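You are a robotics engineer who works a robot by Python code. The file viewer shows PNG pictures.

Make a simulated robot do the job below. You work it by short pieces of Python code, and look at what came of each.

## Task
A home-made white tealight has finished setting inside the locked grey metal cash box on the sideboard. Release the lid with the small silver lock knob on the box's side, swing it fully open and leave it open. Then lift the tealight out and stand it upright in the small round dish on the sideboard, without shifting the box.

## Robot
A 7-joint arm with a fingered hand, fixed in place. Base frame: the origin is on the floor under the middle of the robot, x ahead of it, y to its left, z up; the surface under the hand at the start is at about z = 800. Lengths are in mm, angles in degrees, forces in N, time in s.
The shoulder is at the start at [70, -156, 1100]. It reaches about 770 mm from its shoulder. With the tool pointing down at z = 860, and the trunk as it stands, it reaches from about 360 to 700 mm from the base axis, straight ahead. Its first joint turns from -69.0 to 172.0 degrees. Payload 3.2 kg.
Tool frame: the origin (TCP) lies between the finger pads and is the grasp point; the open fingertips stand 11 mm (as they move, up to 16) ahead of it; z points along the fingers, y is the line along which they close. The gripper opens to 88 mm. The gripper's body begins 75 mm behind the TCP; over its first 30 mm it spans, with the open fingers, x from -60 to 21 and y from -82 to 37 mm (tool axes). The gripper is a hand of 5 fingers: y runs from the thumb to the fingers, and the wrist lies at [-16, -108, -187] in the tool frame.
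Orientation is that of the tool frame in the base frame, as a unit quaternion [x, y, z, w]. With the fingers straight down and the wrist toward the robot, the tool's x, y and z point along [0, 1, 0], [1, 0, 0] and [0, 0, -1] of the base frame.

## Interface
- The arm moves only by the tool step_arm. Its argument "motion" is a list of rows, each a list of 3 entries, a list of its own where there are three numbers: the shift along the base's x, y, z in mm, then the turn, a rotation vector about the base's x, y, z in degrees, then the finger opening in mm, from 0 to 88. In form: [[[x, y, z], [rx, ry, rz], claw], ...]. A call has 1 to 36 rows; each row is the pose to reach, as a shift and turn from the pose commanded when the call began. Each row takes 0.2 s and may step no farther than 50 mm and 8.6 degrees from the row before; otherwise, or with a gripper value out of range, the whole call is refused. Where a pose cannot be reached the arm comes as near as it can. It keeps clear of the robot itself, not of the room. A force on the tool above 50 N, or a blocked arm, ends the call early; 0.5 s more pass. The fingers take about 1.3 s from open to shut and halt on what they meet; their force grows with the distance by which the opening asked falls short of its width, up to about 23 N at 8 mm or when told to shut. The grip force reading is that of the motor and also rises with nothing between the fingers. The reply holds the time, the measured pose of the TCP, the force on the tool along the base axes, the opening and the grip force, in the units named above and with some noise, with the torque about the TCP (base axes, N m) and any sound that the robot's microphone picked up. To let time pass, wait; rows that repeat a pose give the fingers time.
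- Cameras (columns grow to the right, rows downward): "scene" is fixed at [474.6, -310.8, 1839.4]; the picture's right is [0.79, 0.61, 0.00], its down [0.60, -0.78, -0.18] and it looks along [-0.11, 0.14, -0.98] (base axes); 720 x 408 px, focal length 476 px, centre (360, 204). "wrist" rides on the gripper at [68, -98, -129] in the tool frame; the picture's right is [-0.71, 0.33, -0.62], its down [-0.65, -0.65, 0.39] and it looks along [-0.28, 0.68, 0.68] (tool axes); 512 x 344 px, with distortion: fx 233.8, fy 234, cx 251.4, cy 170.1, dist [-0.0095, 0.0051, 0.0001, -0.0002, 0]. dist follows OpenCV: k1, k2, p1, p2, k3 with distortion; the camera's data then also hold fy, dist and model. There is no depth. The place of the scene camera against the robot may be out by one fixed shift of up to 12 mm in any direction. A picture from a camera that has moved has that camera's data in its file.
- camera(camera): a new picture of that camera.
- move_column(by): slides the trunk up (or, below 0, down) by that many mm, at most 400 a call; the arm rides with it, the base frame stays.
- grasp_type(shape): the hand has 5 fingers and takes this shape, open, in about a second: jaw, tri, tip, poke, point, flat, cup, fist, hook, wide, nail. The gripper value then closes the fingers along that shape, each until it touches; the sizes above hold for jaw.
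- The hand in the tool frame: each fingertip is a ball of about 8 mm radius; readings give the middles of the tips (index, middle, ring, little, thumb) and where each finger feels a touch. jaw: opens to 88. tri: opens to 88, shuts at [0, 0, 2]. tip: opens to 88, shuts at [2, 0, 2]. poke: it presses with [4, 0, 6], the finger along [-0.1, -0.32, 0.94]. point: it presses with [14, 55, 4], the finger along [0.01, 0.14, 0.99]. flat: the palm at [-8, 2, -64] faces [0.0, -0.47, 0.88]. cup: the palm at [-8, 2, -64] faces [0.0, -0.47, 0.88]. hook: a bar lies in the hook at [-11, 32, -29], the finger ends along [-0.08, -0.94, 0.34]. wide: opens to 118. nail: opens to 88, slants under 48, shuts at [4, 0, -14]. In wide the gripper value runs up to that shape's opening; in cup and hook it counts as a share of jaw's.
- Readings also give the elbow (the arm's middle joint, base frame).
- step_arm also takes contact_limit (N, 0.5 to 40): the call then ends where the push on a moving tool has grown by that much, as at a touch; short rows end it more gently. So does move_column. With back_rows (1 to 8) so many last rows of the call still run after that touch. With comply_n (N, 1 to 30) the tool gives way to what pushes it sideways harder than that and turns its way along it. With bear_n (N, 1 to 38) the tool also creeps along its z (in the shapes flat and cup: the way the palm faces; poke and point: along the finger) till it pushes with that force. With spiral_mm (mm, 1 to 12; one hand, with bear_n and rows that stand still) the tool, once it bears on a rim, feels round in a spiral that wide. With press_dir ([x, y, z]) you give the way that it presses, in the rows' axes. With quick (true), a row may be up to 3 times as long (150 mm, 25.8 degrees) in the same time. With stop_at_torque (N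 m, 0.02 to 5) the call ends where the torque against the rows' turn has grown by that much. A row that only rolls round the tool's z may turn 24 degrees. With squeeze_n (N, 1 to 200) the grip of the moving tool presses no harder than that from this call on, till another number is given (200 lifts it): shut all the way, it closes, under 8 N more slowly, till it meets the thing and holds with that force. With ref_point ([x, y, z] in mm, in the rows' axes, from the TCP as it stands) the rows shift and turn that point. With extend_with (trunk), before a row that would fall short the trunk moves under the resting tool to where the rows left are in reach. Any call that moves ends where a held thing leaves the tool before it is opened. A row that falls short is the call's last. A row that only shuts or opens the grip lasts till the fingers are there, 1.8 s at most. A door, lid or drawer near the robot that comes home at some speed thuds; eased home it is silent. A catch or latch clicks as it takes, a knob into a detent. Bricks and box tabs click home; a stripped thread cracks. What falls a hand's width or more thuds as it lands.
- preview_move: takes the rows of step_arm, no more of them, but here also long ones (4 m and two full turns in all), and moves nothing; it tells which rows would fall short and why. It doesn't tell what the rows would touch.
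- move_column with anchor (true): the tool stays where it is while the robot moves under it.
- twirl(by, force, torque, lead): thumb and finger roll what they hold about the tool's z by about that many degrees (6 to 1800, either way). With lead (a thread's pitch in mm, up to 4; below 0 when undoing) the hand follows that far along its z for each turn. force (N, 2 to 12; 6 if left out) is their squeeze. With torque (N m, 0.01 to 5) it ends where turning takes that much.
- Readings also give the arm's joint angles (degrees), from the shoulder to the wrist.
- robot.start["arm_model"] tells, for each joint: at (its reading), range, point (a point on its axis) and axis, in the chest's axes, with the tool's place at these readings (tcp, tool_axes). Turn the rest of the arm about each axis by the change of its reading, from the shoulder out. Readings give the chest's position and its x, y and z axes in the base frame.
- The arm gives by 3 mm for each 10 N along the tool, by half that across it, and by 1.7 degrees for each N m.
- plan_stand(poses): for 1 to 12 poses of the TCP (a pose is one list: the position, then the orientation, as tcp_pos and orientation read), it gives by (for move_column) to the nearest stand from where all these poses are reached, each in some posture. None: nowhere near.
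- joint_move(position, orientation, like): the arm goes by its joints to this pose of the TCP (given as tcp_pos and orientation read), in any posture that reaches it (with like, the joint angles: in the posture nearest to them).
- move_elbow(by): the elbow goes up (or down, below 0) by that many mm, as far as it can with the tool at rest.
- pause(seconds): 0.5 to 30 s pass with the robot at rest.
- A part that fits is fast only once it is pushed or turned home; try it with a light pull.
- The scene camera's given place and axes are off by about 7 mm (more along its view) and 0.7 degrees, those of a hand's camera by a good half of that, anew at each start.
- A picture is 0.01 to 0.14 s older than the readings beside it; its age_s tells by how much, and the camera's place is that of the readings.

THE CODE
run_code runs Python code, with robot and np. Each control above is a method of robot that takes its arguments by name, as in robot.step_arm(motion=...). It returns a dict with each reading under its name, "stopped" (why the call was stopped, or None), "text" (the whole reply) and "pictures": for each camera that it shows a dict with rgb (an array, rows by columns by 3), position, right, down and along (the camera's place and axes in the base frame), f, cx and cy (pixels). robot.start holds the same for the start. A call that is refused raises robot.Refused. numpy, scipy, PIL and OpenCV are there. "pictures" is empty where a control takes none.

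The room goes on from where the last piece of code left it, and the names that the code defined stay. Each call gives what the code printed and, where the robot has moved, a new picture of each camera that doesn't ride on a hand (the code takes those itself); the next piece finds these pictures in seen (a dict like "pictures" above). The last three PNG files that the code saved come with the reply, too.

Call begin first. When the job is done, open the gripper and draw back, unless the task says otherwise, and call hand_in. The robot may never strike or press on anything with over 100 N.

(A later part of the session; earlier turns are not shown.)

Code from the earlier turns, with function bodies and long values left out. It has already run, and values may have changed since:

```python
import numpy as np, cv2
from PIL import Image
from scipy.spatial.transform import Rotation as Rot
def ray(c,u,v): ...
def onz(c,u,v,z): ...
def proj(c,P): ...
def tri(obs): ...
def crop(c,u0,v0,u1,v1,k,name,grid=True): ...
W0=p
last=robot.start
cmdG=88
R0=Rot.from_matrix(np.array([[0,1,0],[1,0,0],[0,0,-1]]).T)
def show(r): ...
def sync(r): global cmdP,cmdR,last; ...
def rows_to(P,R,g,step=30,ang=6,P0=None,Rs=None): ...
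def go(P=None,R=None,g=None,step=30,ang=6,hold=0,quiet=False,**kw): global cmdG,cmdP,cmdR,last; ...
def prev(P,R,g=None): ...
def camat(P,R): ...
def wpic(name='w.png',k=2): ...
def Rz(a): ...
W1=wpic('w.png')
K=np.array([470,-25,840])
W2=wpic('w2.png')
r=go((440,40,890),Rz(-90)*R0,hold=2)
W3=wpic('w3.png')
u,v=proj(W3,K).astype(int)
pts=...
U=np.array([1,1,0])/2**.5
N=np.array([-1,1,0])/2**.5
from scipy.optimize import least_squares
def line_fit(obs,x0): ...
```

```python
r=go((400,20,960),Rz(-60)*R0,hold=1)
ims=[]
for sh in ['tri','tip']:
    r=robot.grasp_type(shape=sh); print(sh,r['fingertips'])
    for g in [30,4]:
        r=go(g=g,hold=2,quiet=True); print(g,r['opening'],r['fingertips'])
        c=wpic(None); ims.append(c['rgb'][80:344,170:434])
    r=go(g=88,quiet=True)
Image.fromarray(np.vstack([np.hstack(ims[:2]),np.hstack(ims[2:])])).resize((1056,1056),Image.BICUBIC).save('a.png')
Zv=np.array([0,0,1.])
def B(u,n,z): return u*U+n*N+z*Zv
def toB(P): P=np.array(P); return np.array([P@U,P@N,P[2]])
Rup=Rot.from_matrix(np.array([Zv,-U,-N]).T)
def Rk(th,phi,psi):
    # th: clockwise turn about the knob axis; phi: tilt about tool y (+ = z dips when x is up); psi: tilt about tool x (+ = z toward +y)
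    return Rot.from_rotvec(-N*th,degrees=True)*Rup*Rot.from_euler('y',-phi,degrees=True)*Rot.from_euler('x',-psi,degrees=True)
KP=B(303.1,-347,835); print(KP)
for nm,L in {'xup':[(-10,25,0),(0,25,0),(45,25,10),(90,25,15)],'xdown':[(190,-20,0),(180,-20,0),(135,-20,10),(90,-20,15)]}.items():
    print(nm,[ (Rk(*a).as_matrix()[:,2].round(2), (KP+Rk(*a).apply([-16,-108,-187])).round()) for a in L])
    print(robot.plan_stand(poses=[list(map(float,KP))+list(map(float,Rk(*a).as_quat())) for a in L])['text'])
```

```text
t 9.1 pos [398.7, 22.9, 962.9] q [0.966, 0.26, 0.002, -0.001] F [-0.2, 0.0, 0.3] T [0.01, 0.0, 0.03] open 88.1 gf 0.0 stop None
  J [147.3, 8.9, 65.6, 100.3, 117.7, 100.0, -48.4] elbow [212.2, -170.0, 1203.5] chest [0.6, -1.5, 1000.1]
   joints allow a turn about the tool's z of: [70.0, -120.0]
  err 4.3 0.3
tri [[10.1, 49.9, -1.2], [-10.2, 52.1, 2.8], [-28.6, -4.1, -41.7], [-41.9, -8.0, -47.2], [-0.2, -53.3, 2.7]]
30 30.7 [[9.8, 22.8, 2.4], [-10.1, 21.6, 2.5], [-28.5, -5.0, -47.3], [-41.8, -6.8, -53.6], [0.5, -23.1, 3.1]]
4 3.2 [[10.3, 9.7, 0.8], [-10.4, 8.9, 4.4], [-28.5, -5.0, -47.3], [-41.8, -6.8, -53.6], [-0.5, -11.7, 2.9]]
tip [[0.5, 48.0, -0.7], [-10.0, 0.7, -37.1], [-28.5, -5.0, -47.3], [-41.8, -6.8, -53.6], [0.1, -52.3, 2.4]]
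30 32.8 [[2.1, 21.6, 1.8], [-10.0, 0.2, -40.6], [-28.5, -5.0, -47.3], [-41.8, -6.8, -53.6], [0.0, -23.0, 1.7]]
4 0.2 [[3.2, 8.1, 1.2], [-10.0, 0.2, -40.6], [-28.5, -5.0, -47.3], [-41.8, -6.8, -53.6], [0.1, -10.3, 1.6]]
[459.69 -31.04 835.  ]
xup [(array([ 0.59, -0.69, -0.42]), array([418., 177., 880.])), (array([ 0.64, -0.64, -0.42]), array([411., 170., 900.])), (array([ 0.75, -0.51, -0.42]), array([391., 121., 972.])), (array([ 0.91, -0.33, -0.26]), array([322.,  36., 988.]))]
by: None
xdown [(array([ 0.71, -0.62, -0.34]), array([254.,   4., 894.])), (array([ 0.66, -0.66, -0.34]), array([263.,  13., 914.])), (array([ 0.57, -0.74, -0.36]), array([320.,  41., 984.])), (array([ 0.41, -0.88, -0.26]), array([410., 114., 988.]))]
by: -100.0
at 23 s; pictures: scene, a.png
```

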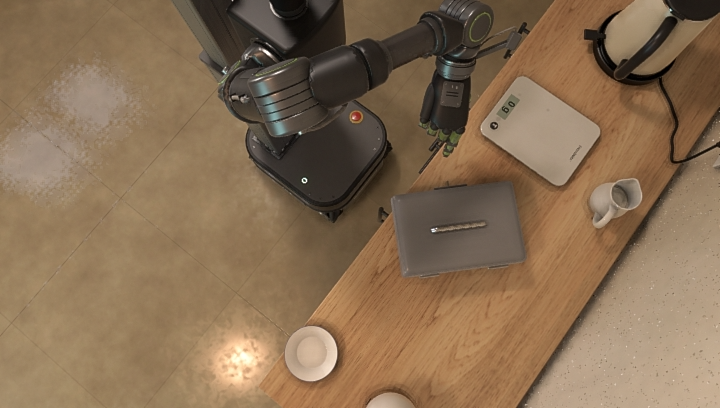

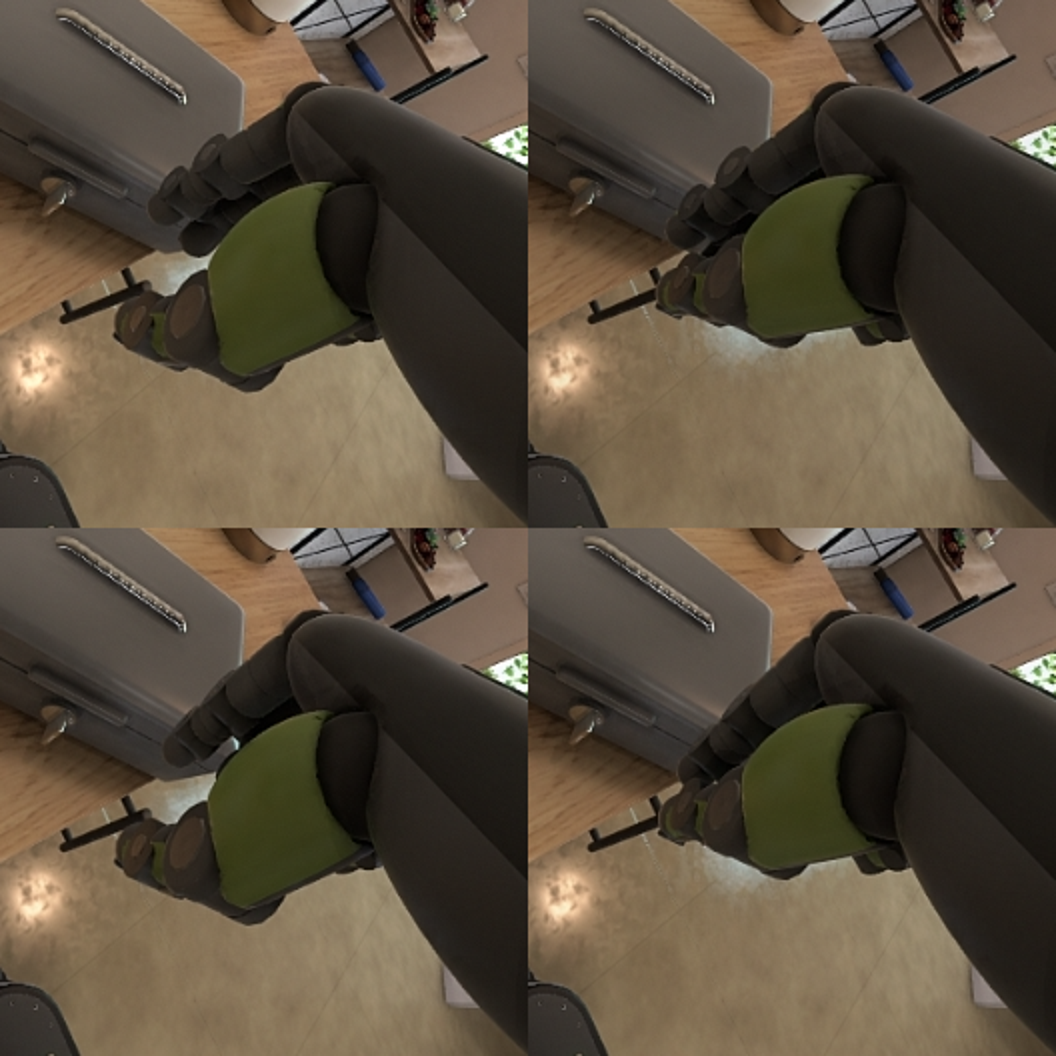

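```python
AM=robot.start['arm_model']; AT=np.array(AM['at']); RG=np.array(AM['range']); PT=np.array(AM['point']); AX=np.array(AM['axis']); AX/=np.linalg.norm(AX,axis=1)[:,None]
def rod(a,t):
    Kx=np.array([[0,-a[2],a[1]],[a[2],0,-a[0]],[-a[1],a[0],0]]); return np.eye(3)+np.sin(t)*Kx+(1-np.cos(t))*Kx@Kx
def fk(q,cz):
    M=np.eye(3); t=np.array([0,0,cz],float); pts=[]
    for i in range(7):
        pts.append(M@PT[i]+t)
        Ri=rod(AX[i],np.radians(q[i]-AT[i])); t=t+M@(PT[i]-Ri@PT[i]); M=M@Ri
    return M@np.array(AM['tcp'])+t, M@np.array(AM['tool_axes']).T, np.array(pts)
P_,M_,pp=fk(last['joint angles'],last['chest position'][2]); print(P_,last['tcp_pos'],pp[3],last['elbow'],pp[5],pp[6])
def ik(P,R,cz,q0,marg=4,w=0.02):
    Mt=R.as_matrix()
    def f(q):
        p,M,_=fk(q,cz); return np.r_[p-P,Rot.from_matrix(M@Mt.T).as_rotvec(degrees=True)*3,w*(q-q0)]
    s=least_squares(f,np.clip(q0,RG[:,0]+marg+.1,RG[:,1]-marg-.1),bounds=(RG[:,0]+marg,RG[:,1]-marg),max_nfev=40)
    return s.x,np.linalg.norm(s.fun[:6])
def chain(L,cz,q0=None):
    q=np.array(last['joint angles'] if q0 is None else q0,float)
    for P,R in L:
        q,e=ik(P,R,cz,q); print('  ',q.round(),round(e,1),'elbow',fk(q,cz)[2][3].round())
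    return q
for cz in [1000,1100]:
  for phi in [45,35]:
    print(cz,phi); chain([(KP,Rk(th,phi,psi)) for th,psi in [(0,0),(30,3),(60,8),(90,12),(100,12)]],cz)
```

```text
[397.48  24.   963.29] [398.7, 22.8, 962.8] [ 214.01 -167.01 1204.09] [212.2, -170.0, 1203.5] [ 328.44  109.04 1149.75] [ 345.34   80.44 1105.86]
1000 45
   [124. -19.  39.  74. 124. 103.  31.] 0.0 elbow [ 271.  -57. 1111.]
   [137.  -6.  44.  97. 120.  80.  53.] 0.0 elbow [ 251. -109. 1166.]
   [147.   5.  42. 117. 108.  57.  77.] 0.0 elbow [ 222. -155. 1198.]
   [145.  21.  40. 134.  66.  49. 117.] 0.0 elbow [ 223. -225. 1185.]
   [141.  26.  39. 139.  46.  54. 131.] 0.0 elbow [ 231. -247. 1167.]
1000 35
   [118. -19.  42.  73. 114. 110.  40.] 0.0 elbow [ 281.  -56. 1090.]
   [129.  -6.  48.  93. 111.  91.  65.] 0.0 elbow [ 272. -106. 1139.]
   [136.   6.  49. 112. 100.  72.  89.] 0.0 elbow [ 255. -159. 1168.]
   [138.  19.  47. 130.  71.  61. 120.] 0.0 elbow [ 244. -218. 1168.]
   [137.  23.  45. 135.  55.  62. 134.] 0.0 elbow [ 246. -232. 1160.]
1100 45
   [104. -19.  38.  65. 112. 101.  38.] 0.0 elbow [ 297.  -57. 1134.]
   [117.  -5.  44.  93. 104.  79.  64.] 0.0 elbow [ 298. -112. 1193.]
   [123.   7.  43. 113.  83.  61.  92.] 0.0 elbow [ 289. -164. 1220.]
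   [118.  22.  41. 128.  41.  60. 125.] 0.0 elbow [ 289. -231. 1192.]
   [114.  26.  39. 131.  24.  64. 136.] 0.0 elbow [ 290. -248. 1173.]
1100 35
   [ 96. -19.  42.  62. 100. 110.  45.] 0.0 elbow [ 299.  -56. 1105.]
   [107.  -5.  49.  87.  94.  92.  73.] 0.0 elbow [ 310. -110. 1154.]
   [112.   8.  51. 107.  78.  77.  98.] 0.0 elbow [ 307. -167. 1178.]
   [111.  21.  48. 124.  47.  71. 127.] 0.0 elbow [ 299. -225. 1168.]
   [109.  24.  46. 127.  32.  72. 138.] 0.0 elbow [ 298. -238. 1157.]
at 23 s; pictures: none, as the robot has not moved
```

```python
Rg=Rk(0,45,0)
TIPC=np.array([1.6,-1.1,1.4])
KP=B(303.1,-347.5,835)
Pg=KP-Rg.apply(TIPC)
Ppre=Pg+N*25+Zv*45
prev(Ppre,Rg,30)
```

```text
every row is in reach
fingertips at the last pose, as now bent (base frame): [[404.0, -44.0, 884.0], [414.0, 15.0, 903.0], [405.0, 31.0, 895.0], [396.0, 42.0, 889.0], [478.0, 26.0, 880.0]]
at 23 s; pictures: scene
```

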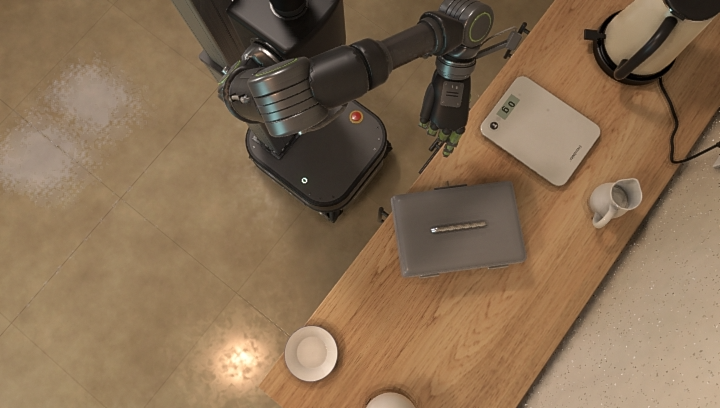

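```python
r=go(Ppre+Zv*30+N*15,Rg,30,step=20,ang=5,hold=1)
r=go(Ppre,Rg,30,step=10,hold=2)
W4=wpic('w.png')
def draw(c,segs,col=(0,255,0),k=1,off=(0,0),a=None):
    for p,q in segs:
        p=(proj(c,p)-off+.5)*k;q=(proj(c,q)-off+.5)*k; cv2.line(a,tuple(p.round().astype(int)),tuple(q.round().astype(int)),col,1,cv2.LINE_AA)
def finsegs(th=0):
    Rr=Rot.from_rotvec(-N*th,degrees=True); C=B(303.1,0,835)
    v=[C+N*n+Rr.apply(Zv*z) for n,z in [(-358.5,12.5),(-342,12.5),(-342,-12.5),(-358.5,-12.5)]]
    return [(v[i],v[(i+1)%4]) for i in range(4)]
def overlay(c,ctr,segs,name,h=50,k=10):
    u,v=proj(c,ctr).astype(int); crop(c,u-h,v-h,u+h,v+h,k,name); a=np.array(Image.open(name)); draw(c,segs,k=k,off=(u-h,v-h),a=a); Image.fromarray(a).save(name)
overlay(W4,KP,finsegs(),'a.png')
```

```text
t 26.9 pos [427.2, -0.9, 911.4] q [0.853, -0.353, 0.355, 0.147] F [0.1, -0.1, -0.5] T [0.0, -0.03, 0.0] open 31.8 gf 0.1 stop None
  J [131.7, -16.4, 51.2, 75.1, 125.0, 115.1, 32.7] elbow [255.2, -63.3, 1137.1] chest [0.7, 0.3, 1000.4]
   joints allow a turn about the tool's z of: [140.0, 0.0]
  err 3.1 0.2
t 28.8 pos [439.5, -10.4, 881.7] q [0.853, -0.353, 0.355, 0.147] F [-0.3, 0.0, 1.2] T [0.01, -0.03, 0.01] open 31.8 gf 0.1 stop None
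  J [128.1, -16.3, 48.3, 75.4, 123.0, 111.6, 33.4] elbow [265.5, -64.4, 1129.4] chest [0.8, 0.2, 1000.4]
   mean force: [0.07, -0.06, -0.46] | joints allow a turn about the tool's z of: [140.0, -10.0]
  err 3.2 0.2
at 29 s; pictures: scene, w.png, a.png
```

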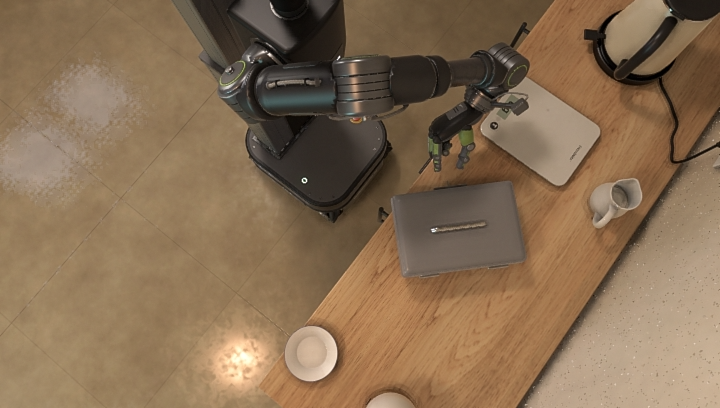

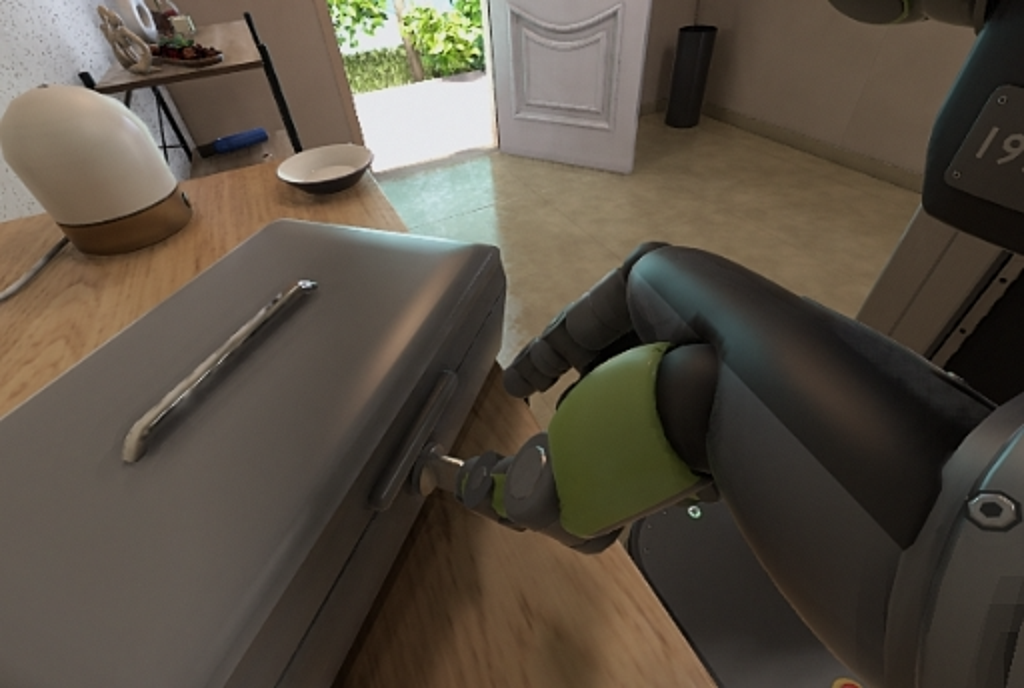

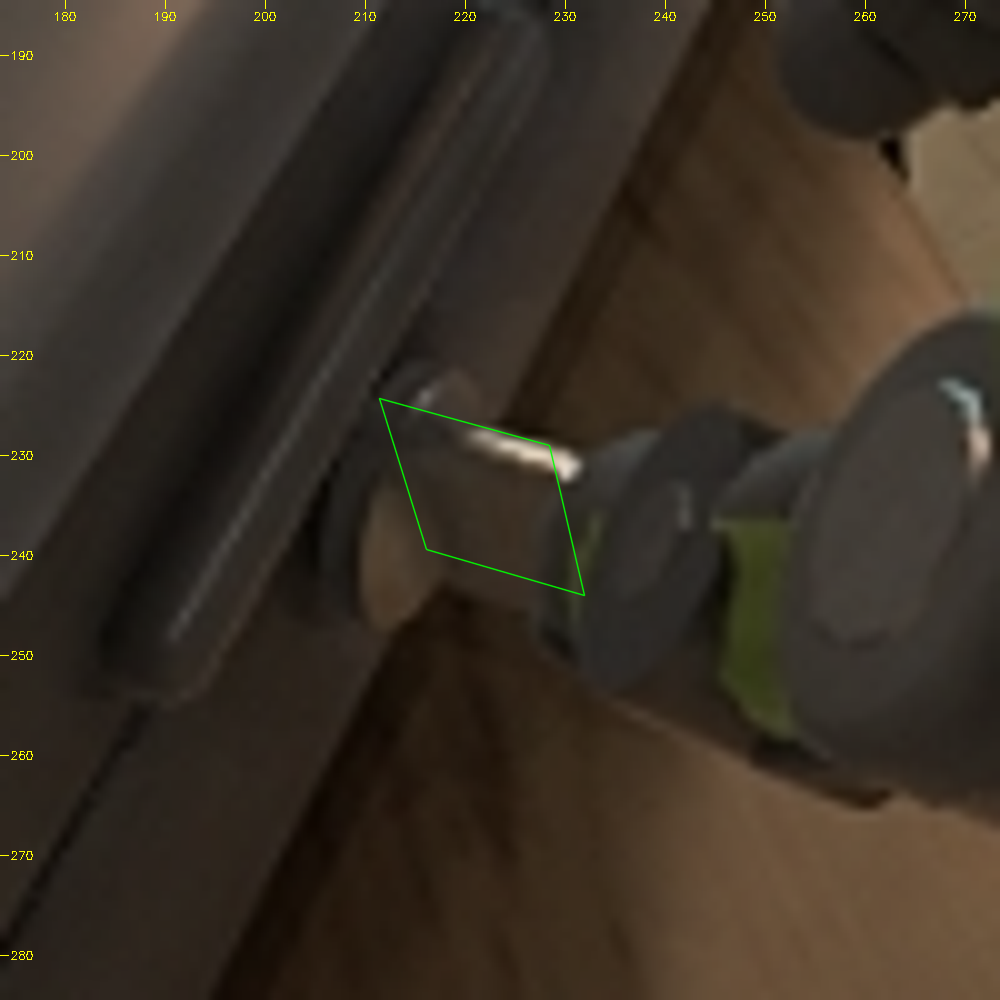

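```python
Rm=Rot.from_quat(last['orientation']); 
for t in last['fingertips']: print(t,proj(W4,np.array(last['tcp_pos'])+Rm.apply(t)))
crop(W4,220,160,300,260,10,'a.png')
crop(W4,40,100,260,300,5,'b.png')
```

```text
[2.0, 22.6, 1.9] [257.85 188.8 ]
[-9.4, -0.1, -39.8] [301.71 203.43]
[-28.5, -5.0, -47.3] [329.46 224.5 ]
[-41.8, -6.8, -53.6] [351.14 237.08]
[0.1, -24.2, 2.6] [237.66 240.19]
at 29 s; pictures: a.png, b.png
```

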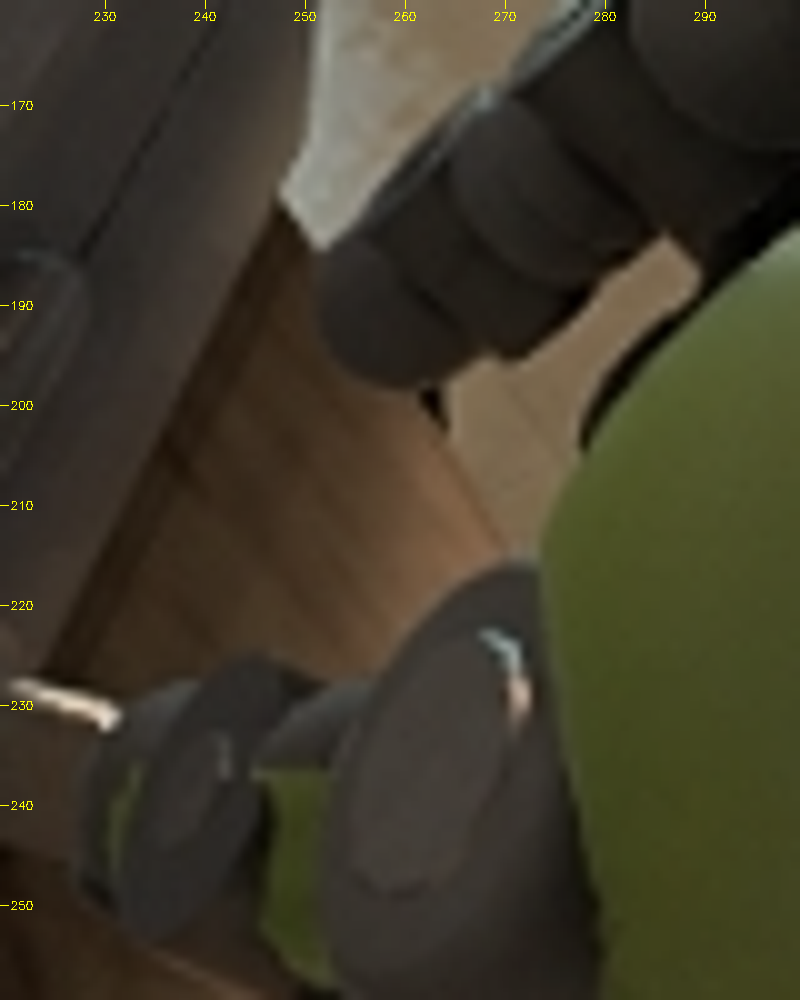

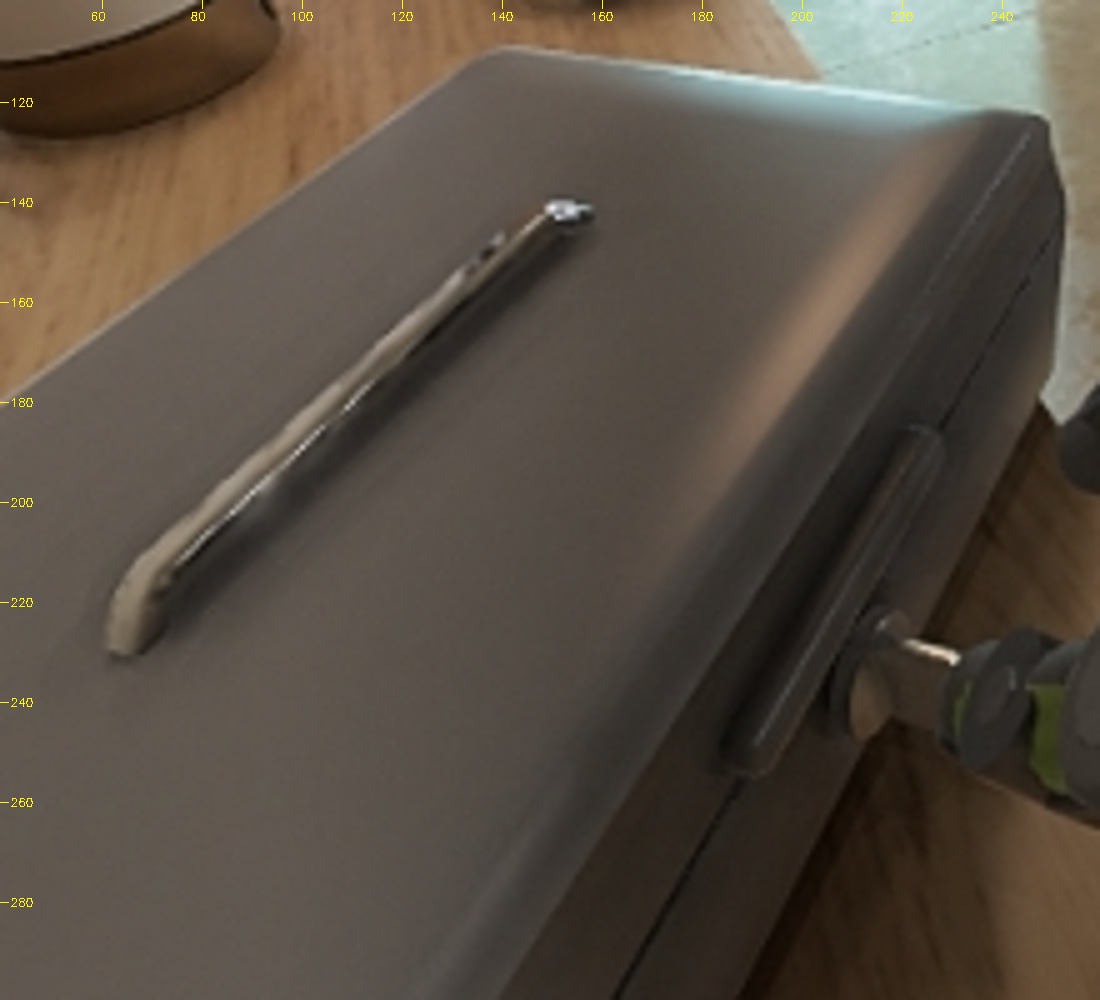

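```python
pts['fin_top_out'].append((W4,230.6,231.2)); pts['fin_top_in'].append((W4,214,226))
pts['hR'].append((W4,65,229)); pts['hL'].append((W4,154.5,143))
pts['lipR'].append((W4,191.5,253)); pts['lipL'].append((W4,226.5,188))
tipW=np.array(last['tcp_pos'])+Rm.apply(last['fingertips'][0])
def corr(c,x):
    M=np.array([c['right'],c['down'],c['along']]).T; c2=dict(c)
    c2['position']=c['position']+M@x[:3]; M2=M@Rot.from_rotvec(x[3:6],degrees=True).as_matrix()
    c2['right'],c2['down'],c2['along']=M2.T; return c2
names=list(pts)
def res(x):
    out=list(x[:3]/3*0.7)+list(x[3:6]/0.35*0.7)
    for i,k in enumerate(names):
        wgt=1 if 'out' in k else 0.5
        for c,u,v in pts[k]: out+=list(wgt*(proj(corr(c,x),x[6+3*i:9+3*i])-[u,v]))
    out+=list(proj(corr(W4,x),tipW)-[259,190.3])
    return np.array(out)
x0=np.r_[np.zeros(6),np.concatenate([tri(pts[k])[0] for k in names])]
s=least_squares(res,x0); CX=s.x[:6]; print(CX,np.sqrt(np.mean(s.fun**2)))
for i,k in enumerate(names): print(k,toB(s.x[6+3*i:9+3*i]))
Wc=[corr(c,CX) for c in [W0,W1,W2,W3,W4]]
print('seam',line_fit([(Wc[1],121,100),(Wc[1],168,140.3),(Wc[1],238,199),(Wc[2],90,52.7),(Wc[2],182,112),(Wc[2],255,158.3),(Wc[3],106,129.3),(Wc[3],209,139),(Wc[4],187.5,256),(Wc[4],163,298.5),(Wc[4],228,184),(Wc[4],249,150)],[45,0,860]))
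print('bottom',line_fit([(Wc[1],120,126),(Wc[1],205,198),(Wc[2],165,134),(Wc[2],252,184),(Wc[3],110,154.3),(Wc[3],255,158.7),(Wc[4],189,299),(Wc[4],247,181)],[45,0,800]))
print(np.array([490,-40,0])@N)
```

```text
[-0.96 -1.    0.54 -0.2  -0.11  0.32] 0.390372009032338
fin_top_out [ 304.49 -341.74  847.37]
fin_bot_out [ 304.76 -342.18  821.8 ]
fin_top_in [ 303.84 -358.1   846.27]
lipR [ 338.35 -356.73  861.28]
lipL [ 270.57 -357.64  862.12]
hR [ 358.09 -447.33  882.74]
hL [ 247.77 -447.31  882.15]
seam (array([ 44.52,  17.03, 861.88]), array([ 1.12,  1.31,  0.11, -0.87, -0.12, -0.31,  0.1 , -0.26, -0.3 , -0.42, -0.95,  0.6 ]))
bottom (array([ 44.47,  11.01, 810.74]), array([ 0.08,  3.2 , -0.9 , -0.48, -0.56, -1.95,  0.93, -0.32]))
-374.76659402887014
at 29 s; pictures: none, as the robot has not moved
```

```python
def wpic(name='w.png',k=2):
    c=corr(robot.camera(camera='wrist')['pictures']['wrist'],CX)
    if name: Image.fromarray(c['rgb']).resize((512*k,344*k),Image.BICUBIC).save(name)
    return c
def finsegs(th=0):
    Rr=Rot.from_rotvec(-N*th,degrees=True); C=B(304.4,0,834.6)
    v=[C+N*n+Rr.apply(Zv*z) for n,z in [(-358.2,12.5),(-342,12.5),(-342,-12.5),(-358.2,-12.5)]]
    return [(v[i],v[(i+1)%4]) for i in range(4)]
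KP=B(304.4,-348,834.6); Pg=KP-Rg.apply(TIPC)
cmdP=np.array(last['tcp_pos'])
r=go(Pg+N*14+Zv*14,Rg,30,step=8,hold=2,contact_limit=3)
cmdP=np.array(last['tcp_pos'])
r=go(Pg,Rg,30,step=4,hold=2,contact_limit=3)
print(toB(r['tcp_pos']),toB(Pg))
W5=wpic('w.png'); overlay(W5,KP,finsegs(),'a.png')
```

```text
t 30.8 pos [448.3, -20.1, 848.4] q [0.853, -0.353, 0.355, 0.147] F [0.3, -0.8, -0.5] T [0.03, -0.02, 0.02] open 31.8 gf 0.0 stop None
  J [124.0, -16.3, 45.3, 75.5, 121.1, 108.0, 34.4] elbow [275.6, -64.9, 1114.1] chest [0.8, 0.2, 1000.4]
   mean force: [-0.05, 0.14, -0.12] | joints allow a turn about the tool's z of: [140.0, -10.0]
  err 0.8 0.2
t 32.6 pos [459.5, -31.8, 834.5] q [0.853, -0.353, 0.355, 0.147] F [0.1, 0.2, 0.4] T [-0.03, 0.02, -0.01] open 31.8 gf 0.0 stop None
  J [121.6, -15.9, 43.1, 74.1, 119.4, 106.3, 33.4] elbow [281.2, -67.6, 1100.1] chest [0.9, 0.2, 1000.4]
   mean force: [0.3, -0.06, -0.25] | joints allow a turn about the tool's z of: [140.0, -20.0]
  err 1.8 0.2
[ 302.43 -347.4   834.5 ] [ 303.3  -345.88  834.46]
at 33 s; pictures: scene, w.png, a.png
```

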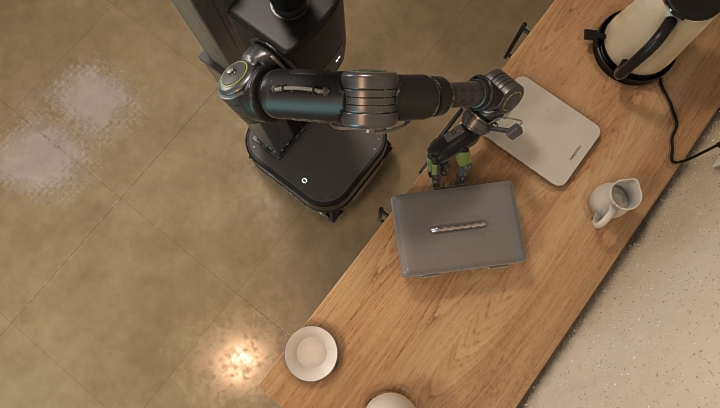

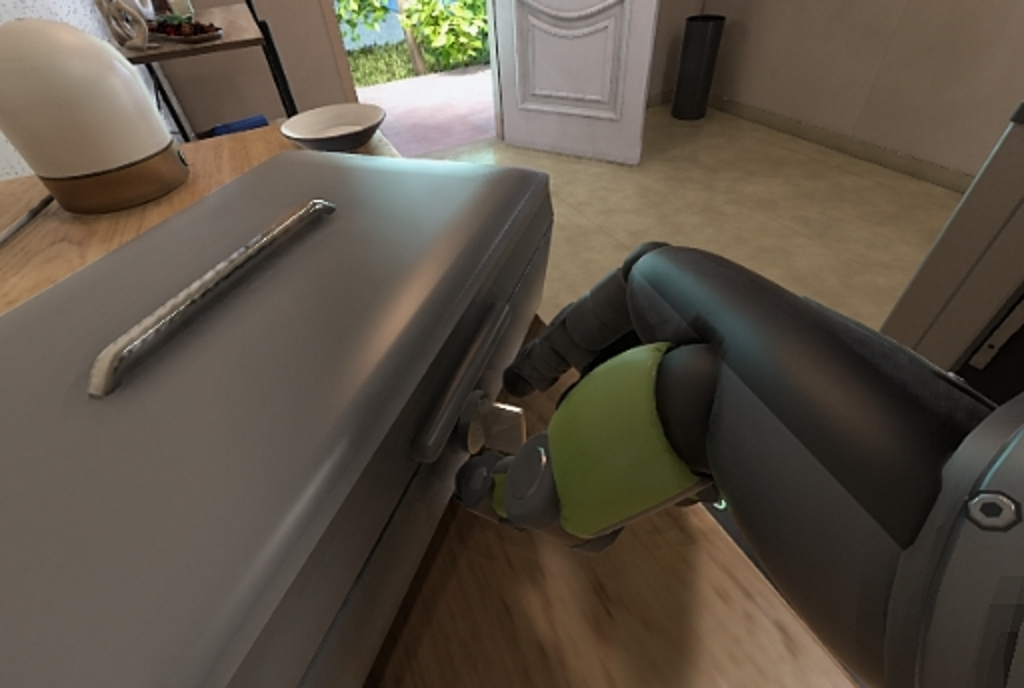

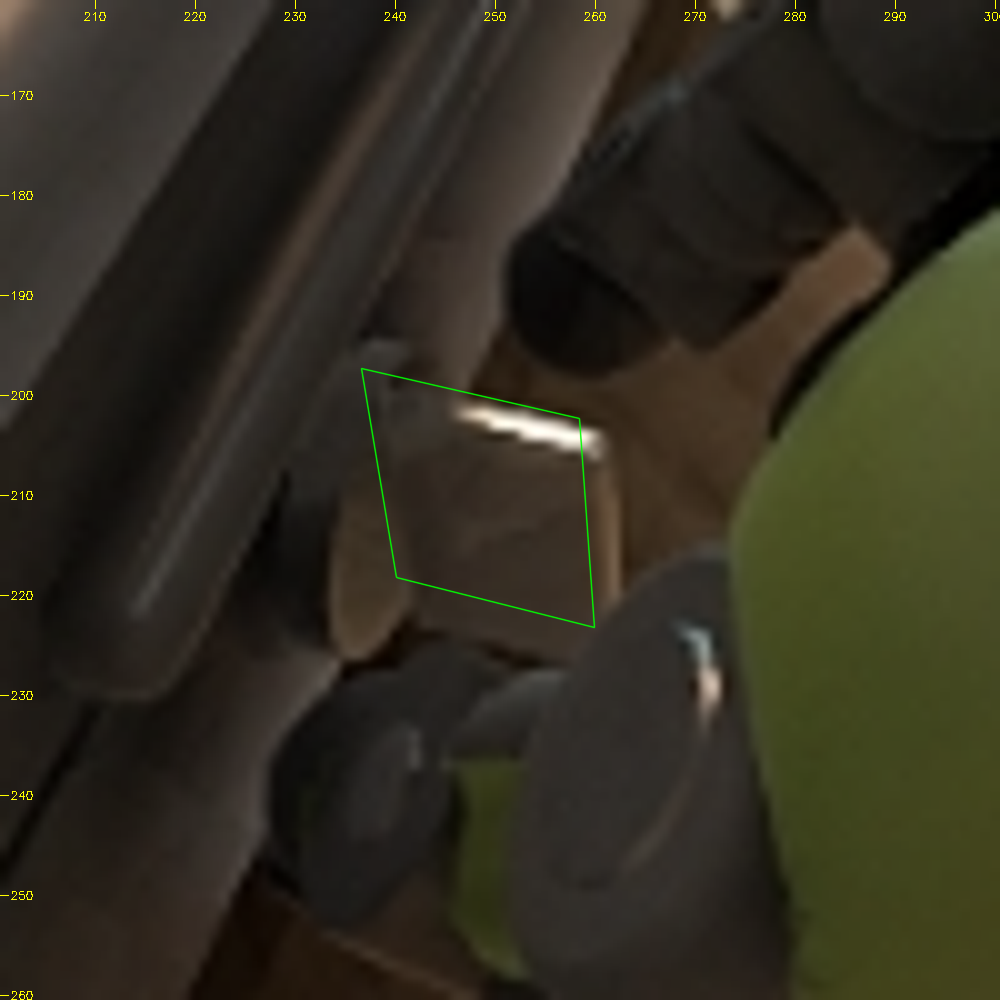

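```python
KP=B(304.8,-347.5,834.0); Pg=KP-Rg.apply(TIPC)
cmdP=np.array(last['tcp_pos'])
r=go(Pg,Rg,14,hold=3); print(toB(r['tcp_pos']),toB(Pg),r['fingertips'])
r=go(g=0,hold=3,squeeze_n=14); print(r['fingertips'])
def tipsB(r):
    Rm=Rot.from_quat(r['orientation']); return np.array([toB(np.array(r['tcp_pos'])+Rm.apply(t)) for t in r['fingertips']])
print(tipsB(r)[[0,4]])
W6=wpic('w.png'); overlay(W6,KP,finsegs(),'a.png')
```

```text
t 33.8 pos [458.2, -29.0, 834.0] q [0.853, -0.353, 0.355, 0.147] F [0.2, 0.2, 0.3] T [-0.03, 0.01, 0.0] open 8.8 gf 0.2 stop None
  J [121.3, -16.3, 43.2, 73.5, 119.5, 106.6, 33.4] elbow [277.1, -64.2, 1102.6] chest [0.9, 0.2, 1000.4]
   mean force: [-0.06, 0.18, -0.16] | joints allow a turn about the tool's z of: [140.0, -20.0]
  err 0.9 0.2
[ 303.49 -344.5   834.  ] [ 303.7  -345.38  833.86] [[3.2, 11.8, 1.7], [-10.5, -1.2, -41.1], [-29.1, -4.4, -47.8], [-41.8, -6.8, -53.6], [0.4, -11.8, 1.6]]
t 35.3 pos [459.0, -29.6, 833.1] q [0.853, -0.354, 0.354, 0.147] F [-0.2, -0.4, 0.1] T [0.02, -0.06, -0.02] open 0.7 gf 14.4 stop None
  J [121.2, -16.3, 43.1, 73.5, 119.5, 106.5, 33.5] elbow [279.0, -66.7, 1102.2] chest [1.1, -0.1, 1000.4]
   mean force: [-0.61, -0.89, -0.05] | touch: [[3.7, 2.8, -0.5], -, -, -, [-0.3, -2.3, 0.6]] | joints allow a turn about the tool's z of: [140.0, -20.0]
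  err 0.8 0.1
[[3.8, 7.0, -0.3], [-9.1, 0.1, -46.1], [-28.1, -3.9, -52.0], [-41.1, -7.1, -57.1], [-0.2, -7.1, 1.4]]
[[ 296.63 -347.95  836.  ]
 [ 310.73 -346.35  831.97]]
at 35 s; pictures: scene, w.png, a.png
```

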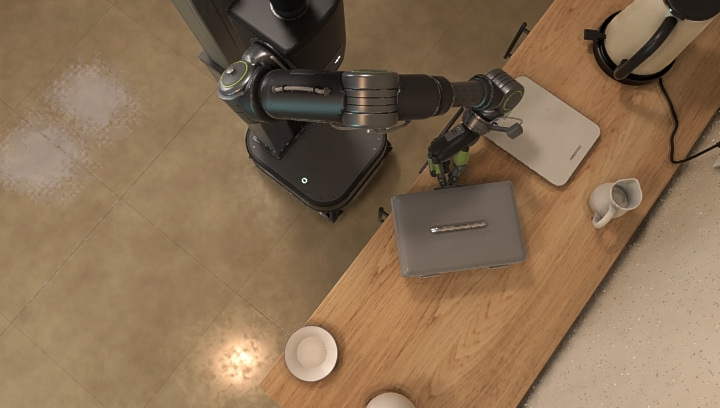

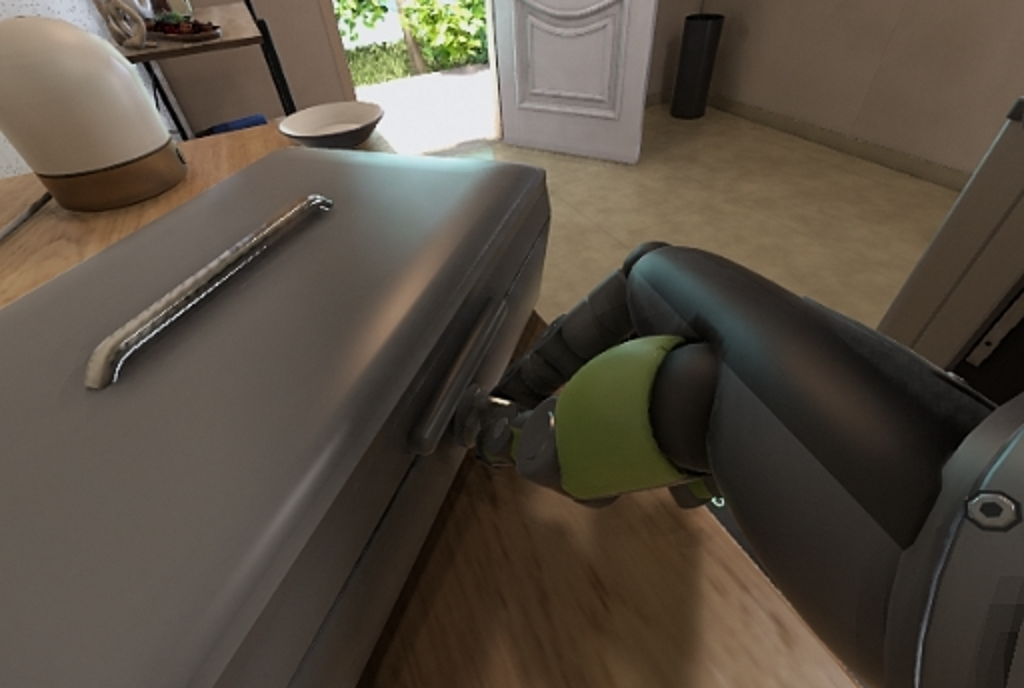

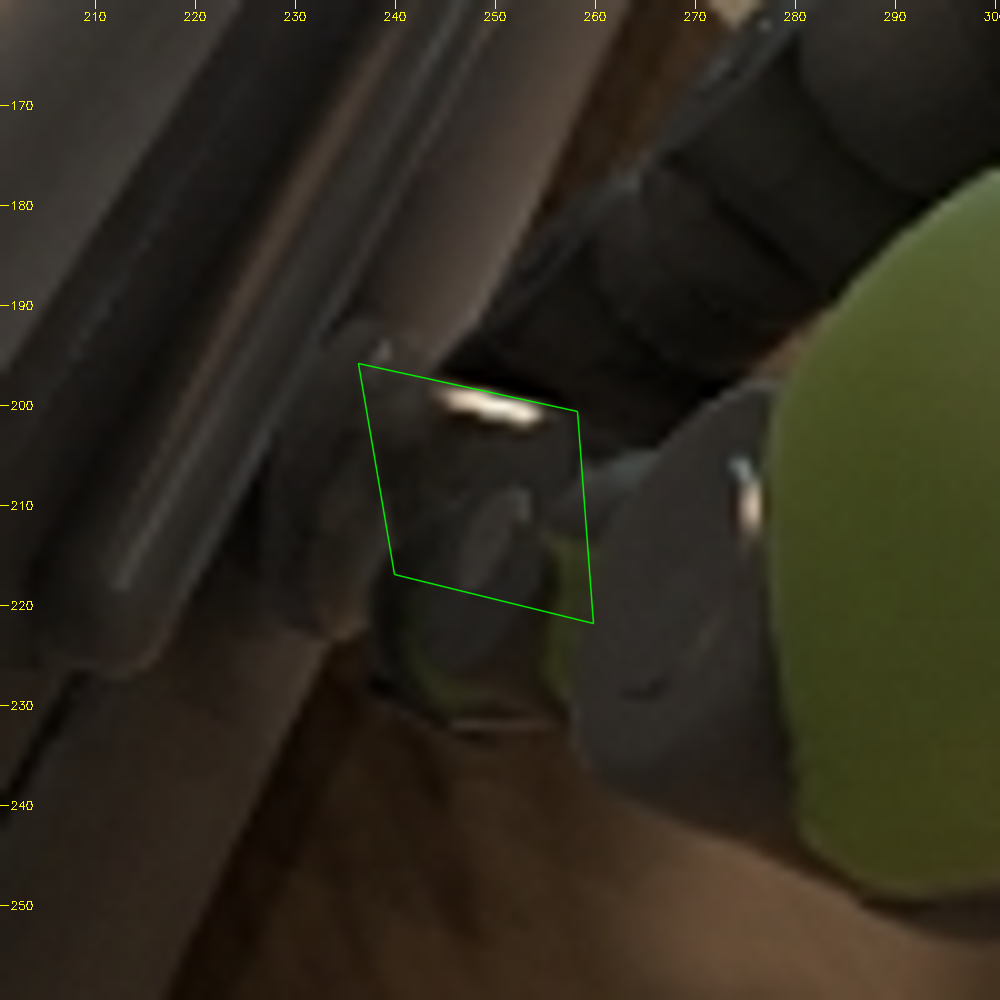

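```python
cmdP=Pg.copy(); cmdR=Rg
KA=KP.copy()
def kpose(th,phi=45,psi=0):
    R=Rk(th,phi,psi); return KA-R.apply(TIPC),R
def path(L,g=None,hold=2,quiet=False,**kw):
    global cmdP,cmdR,cmdG,last
    g=cmdG if g is None else g
    rows=[[list(map(float,P-cmdP)),list(map(float,(R*cmdR.inv()).as_rotvec(degrees=True))),float(g)] for P,R in L]
    rows+=[rows[-1]]*hold
    r=robot.step_arm(motion=rows,**kw); last=r; cmdG=g
    P,R=L[-1]
    err=np.linalg.norm(np.array(r['tcp_pos'])-P); ea=np.degrees((Rot.from_quat(r['orientation'])*R.inv()).magnitude())
    if r['stopped'] or err>6 or ea>4 or 'comply_n' in kw or 'bear_n' in kw: sync(r); print('resynced')
    else: cmdP=np.array(P,float); cmdR=R
    if not quiet or r['stopped']: show(r); print('  err',round(err,1),round(ea,1))
    return r
def brief(r):
    ex=[l for l in r['text'].split('\n') if l.startswith(('mean','touch','sound','heard')) or 'click' in l or 'thud' in l]
    print('  posB',toB(r['tcp_pos']),'F(u,n,z)',toB(r['force']),'T(u,n,z)',toB(r['torque']),'open',r['opening'],'gf',r['grasp_force'],ex)
ims=[]
for a,b in [(0,8),(8,16),(16,24)]:
    r=path([kpose(t) for t in np.linspace(a,b,4)[1:]],hold=3,quiet=True,stop_at_torque=0.25)
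    print(b); brief(r); print(tipsB(r)[[0,4]])
    c=wpic(None); ims.append(c['rgb'][160:260,200:300])
    if r['stopped']: break
Image.fromarray(np.hstack(ims)).resize((500*len(ims),500),Image.BICUBIC).save('a.png')
```

```text
8
  posB [ 303.91 -345.07  833.5 ] F(u,n,z) [-1.41 -1.13  0.1 ] T(u,n,z) [-0.01 -0.05 -0.04] open 0.2 gf 14.2 ['mean force: [0.98, -2.48, -0.06]', 'touch: [[5.0, 2.3, 0.9], -, -, -, [1.2, -2.2, 1.3]]']
[[ 296.6  -348.23  835.8 ]
 [ 311.97 -346.38  832.92]]
16
  posB [ 304.06 -344.79  833.3 ] F(u,n,z) [-2.62 -2.76 -0.4 ] T(u,n,z) [ 0.    0.03 -0.05] open 0.2 gf 14.0 ['mean force: [-0.25, -3.57, 0.2]', 'touch: [[3.6, 1.7, 1.4], -, -, -, [2.7, -3.5, -0.9]]']
[[ 296.51 -347.98  834.59]
 [ 311.29 -346.4   834.55]]
24
  posB [ 304.13 -344.57  833.3 ] F(u,n,z) [-1.84 -3.11  0.3 ] T(u,n,z) [-0.01  0.12 -0.08] open 0.2 gf 13.7 ['mean force: [0.59, -2.89, 0.3]', 'touch: [[3.9, 1.7, 1.3], -, -, -, [3.0, -4.7, -8.2]]']
[[ 296.46 -347.73  833.52]
 [ 311.11 -346.22  835.56]]
at 39 s; pictures: scene, a.png
```

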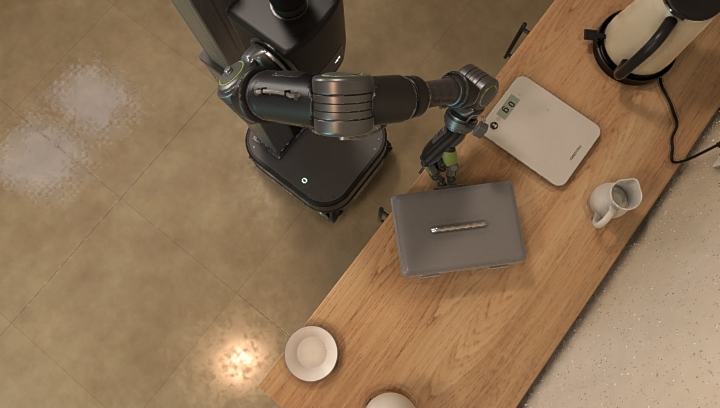

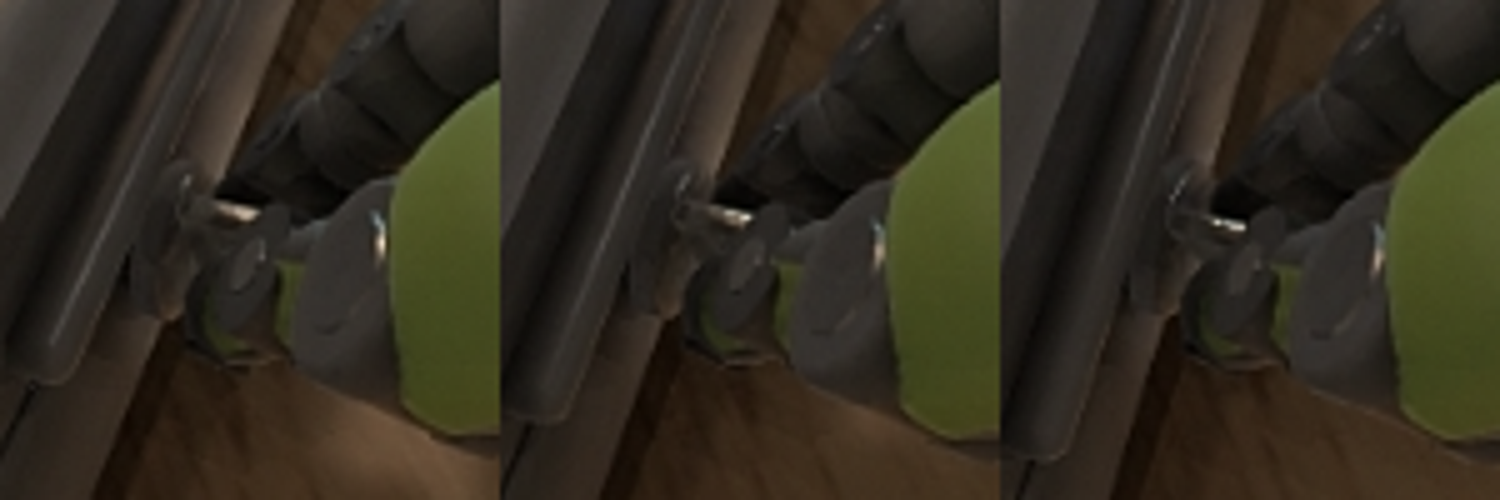

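```python
W7=wpic('w.png'); overlay(W7,KP,finsegs(0)+finsegs(24)[:1],'a.png',h=40,k=12)
r=robot.pause(seconds=1); print(r['text'])
```

```text
time_s: 40.4
tcp_pos: [458.7, -28.6, 833.2]
orientation: [0.804, -0.421, 0.418, -0.032]
force: [1.2, -2.6, -1.0]
mean force: [0.5, -2.51, -0.01]
torque: [-0.07, 0.09, -0.09]
opening: 0.2
grasp_force: 13.9
shape: tip
fingertips: [[4.6, 6.9, -0.1], [-9.2, -0.3, -48.9], [-28.2, -3.2, -55.8], [-42.2, -5.0, -59.8], [0.6, -7.3, 1.7]]
touch: [[4.4, 1.1, 1.1], -, -, -, [2.8, -5.1, -6.8]]
joint angles: [132.1, -4.9, 47.4, 94.5, 115.7, 86.8, 52.5]
elbow: [264.0, -111.0, 1151.6]
trunk travel left (down, up): [-625.0, 215.0]
chest position: [1.0, -0.6, 997.7]
chest axes: [[1.0, 0.0, -0.0011], [0.0, 1.0, 0.0009], [0.0011, -0.0009, 1.0]]
at 40 s; pictures: scene, w.png, a.png
```

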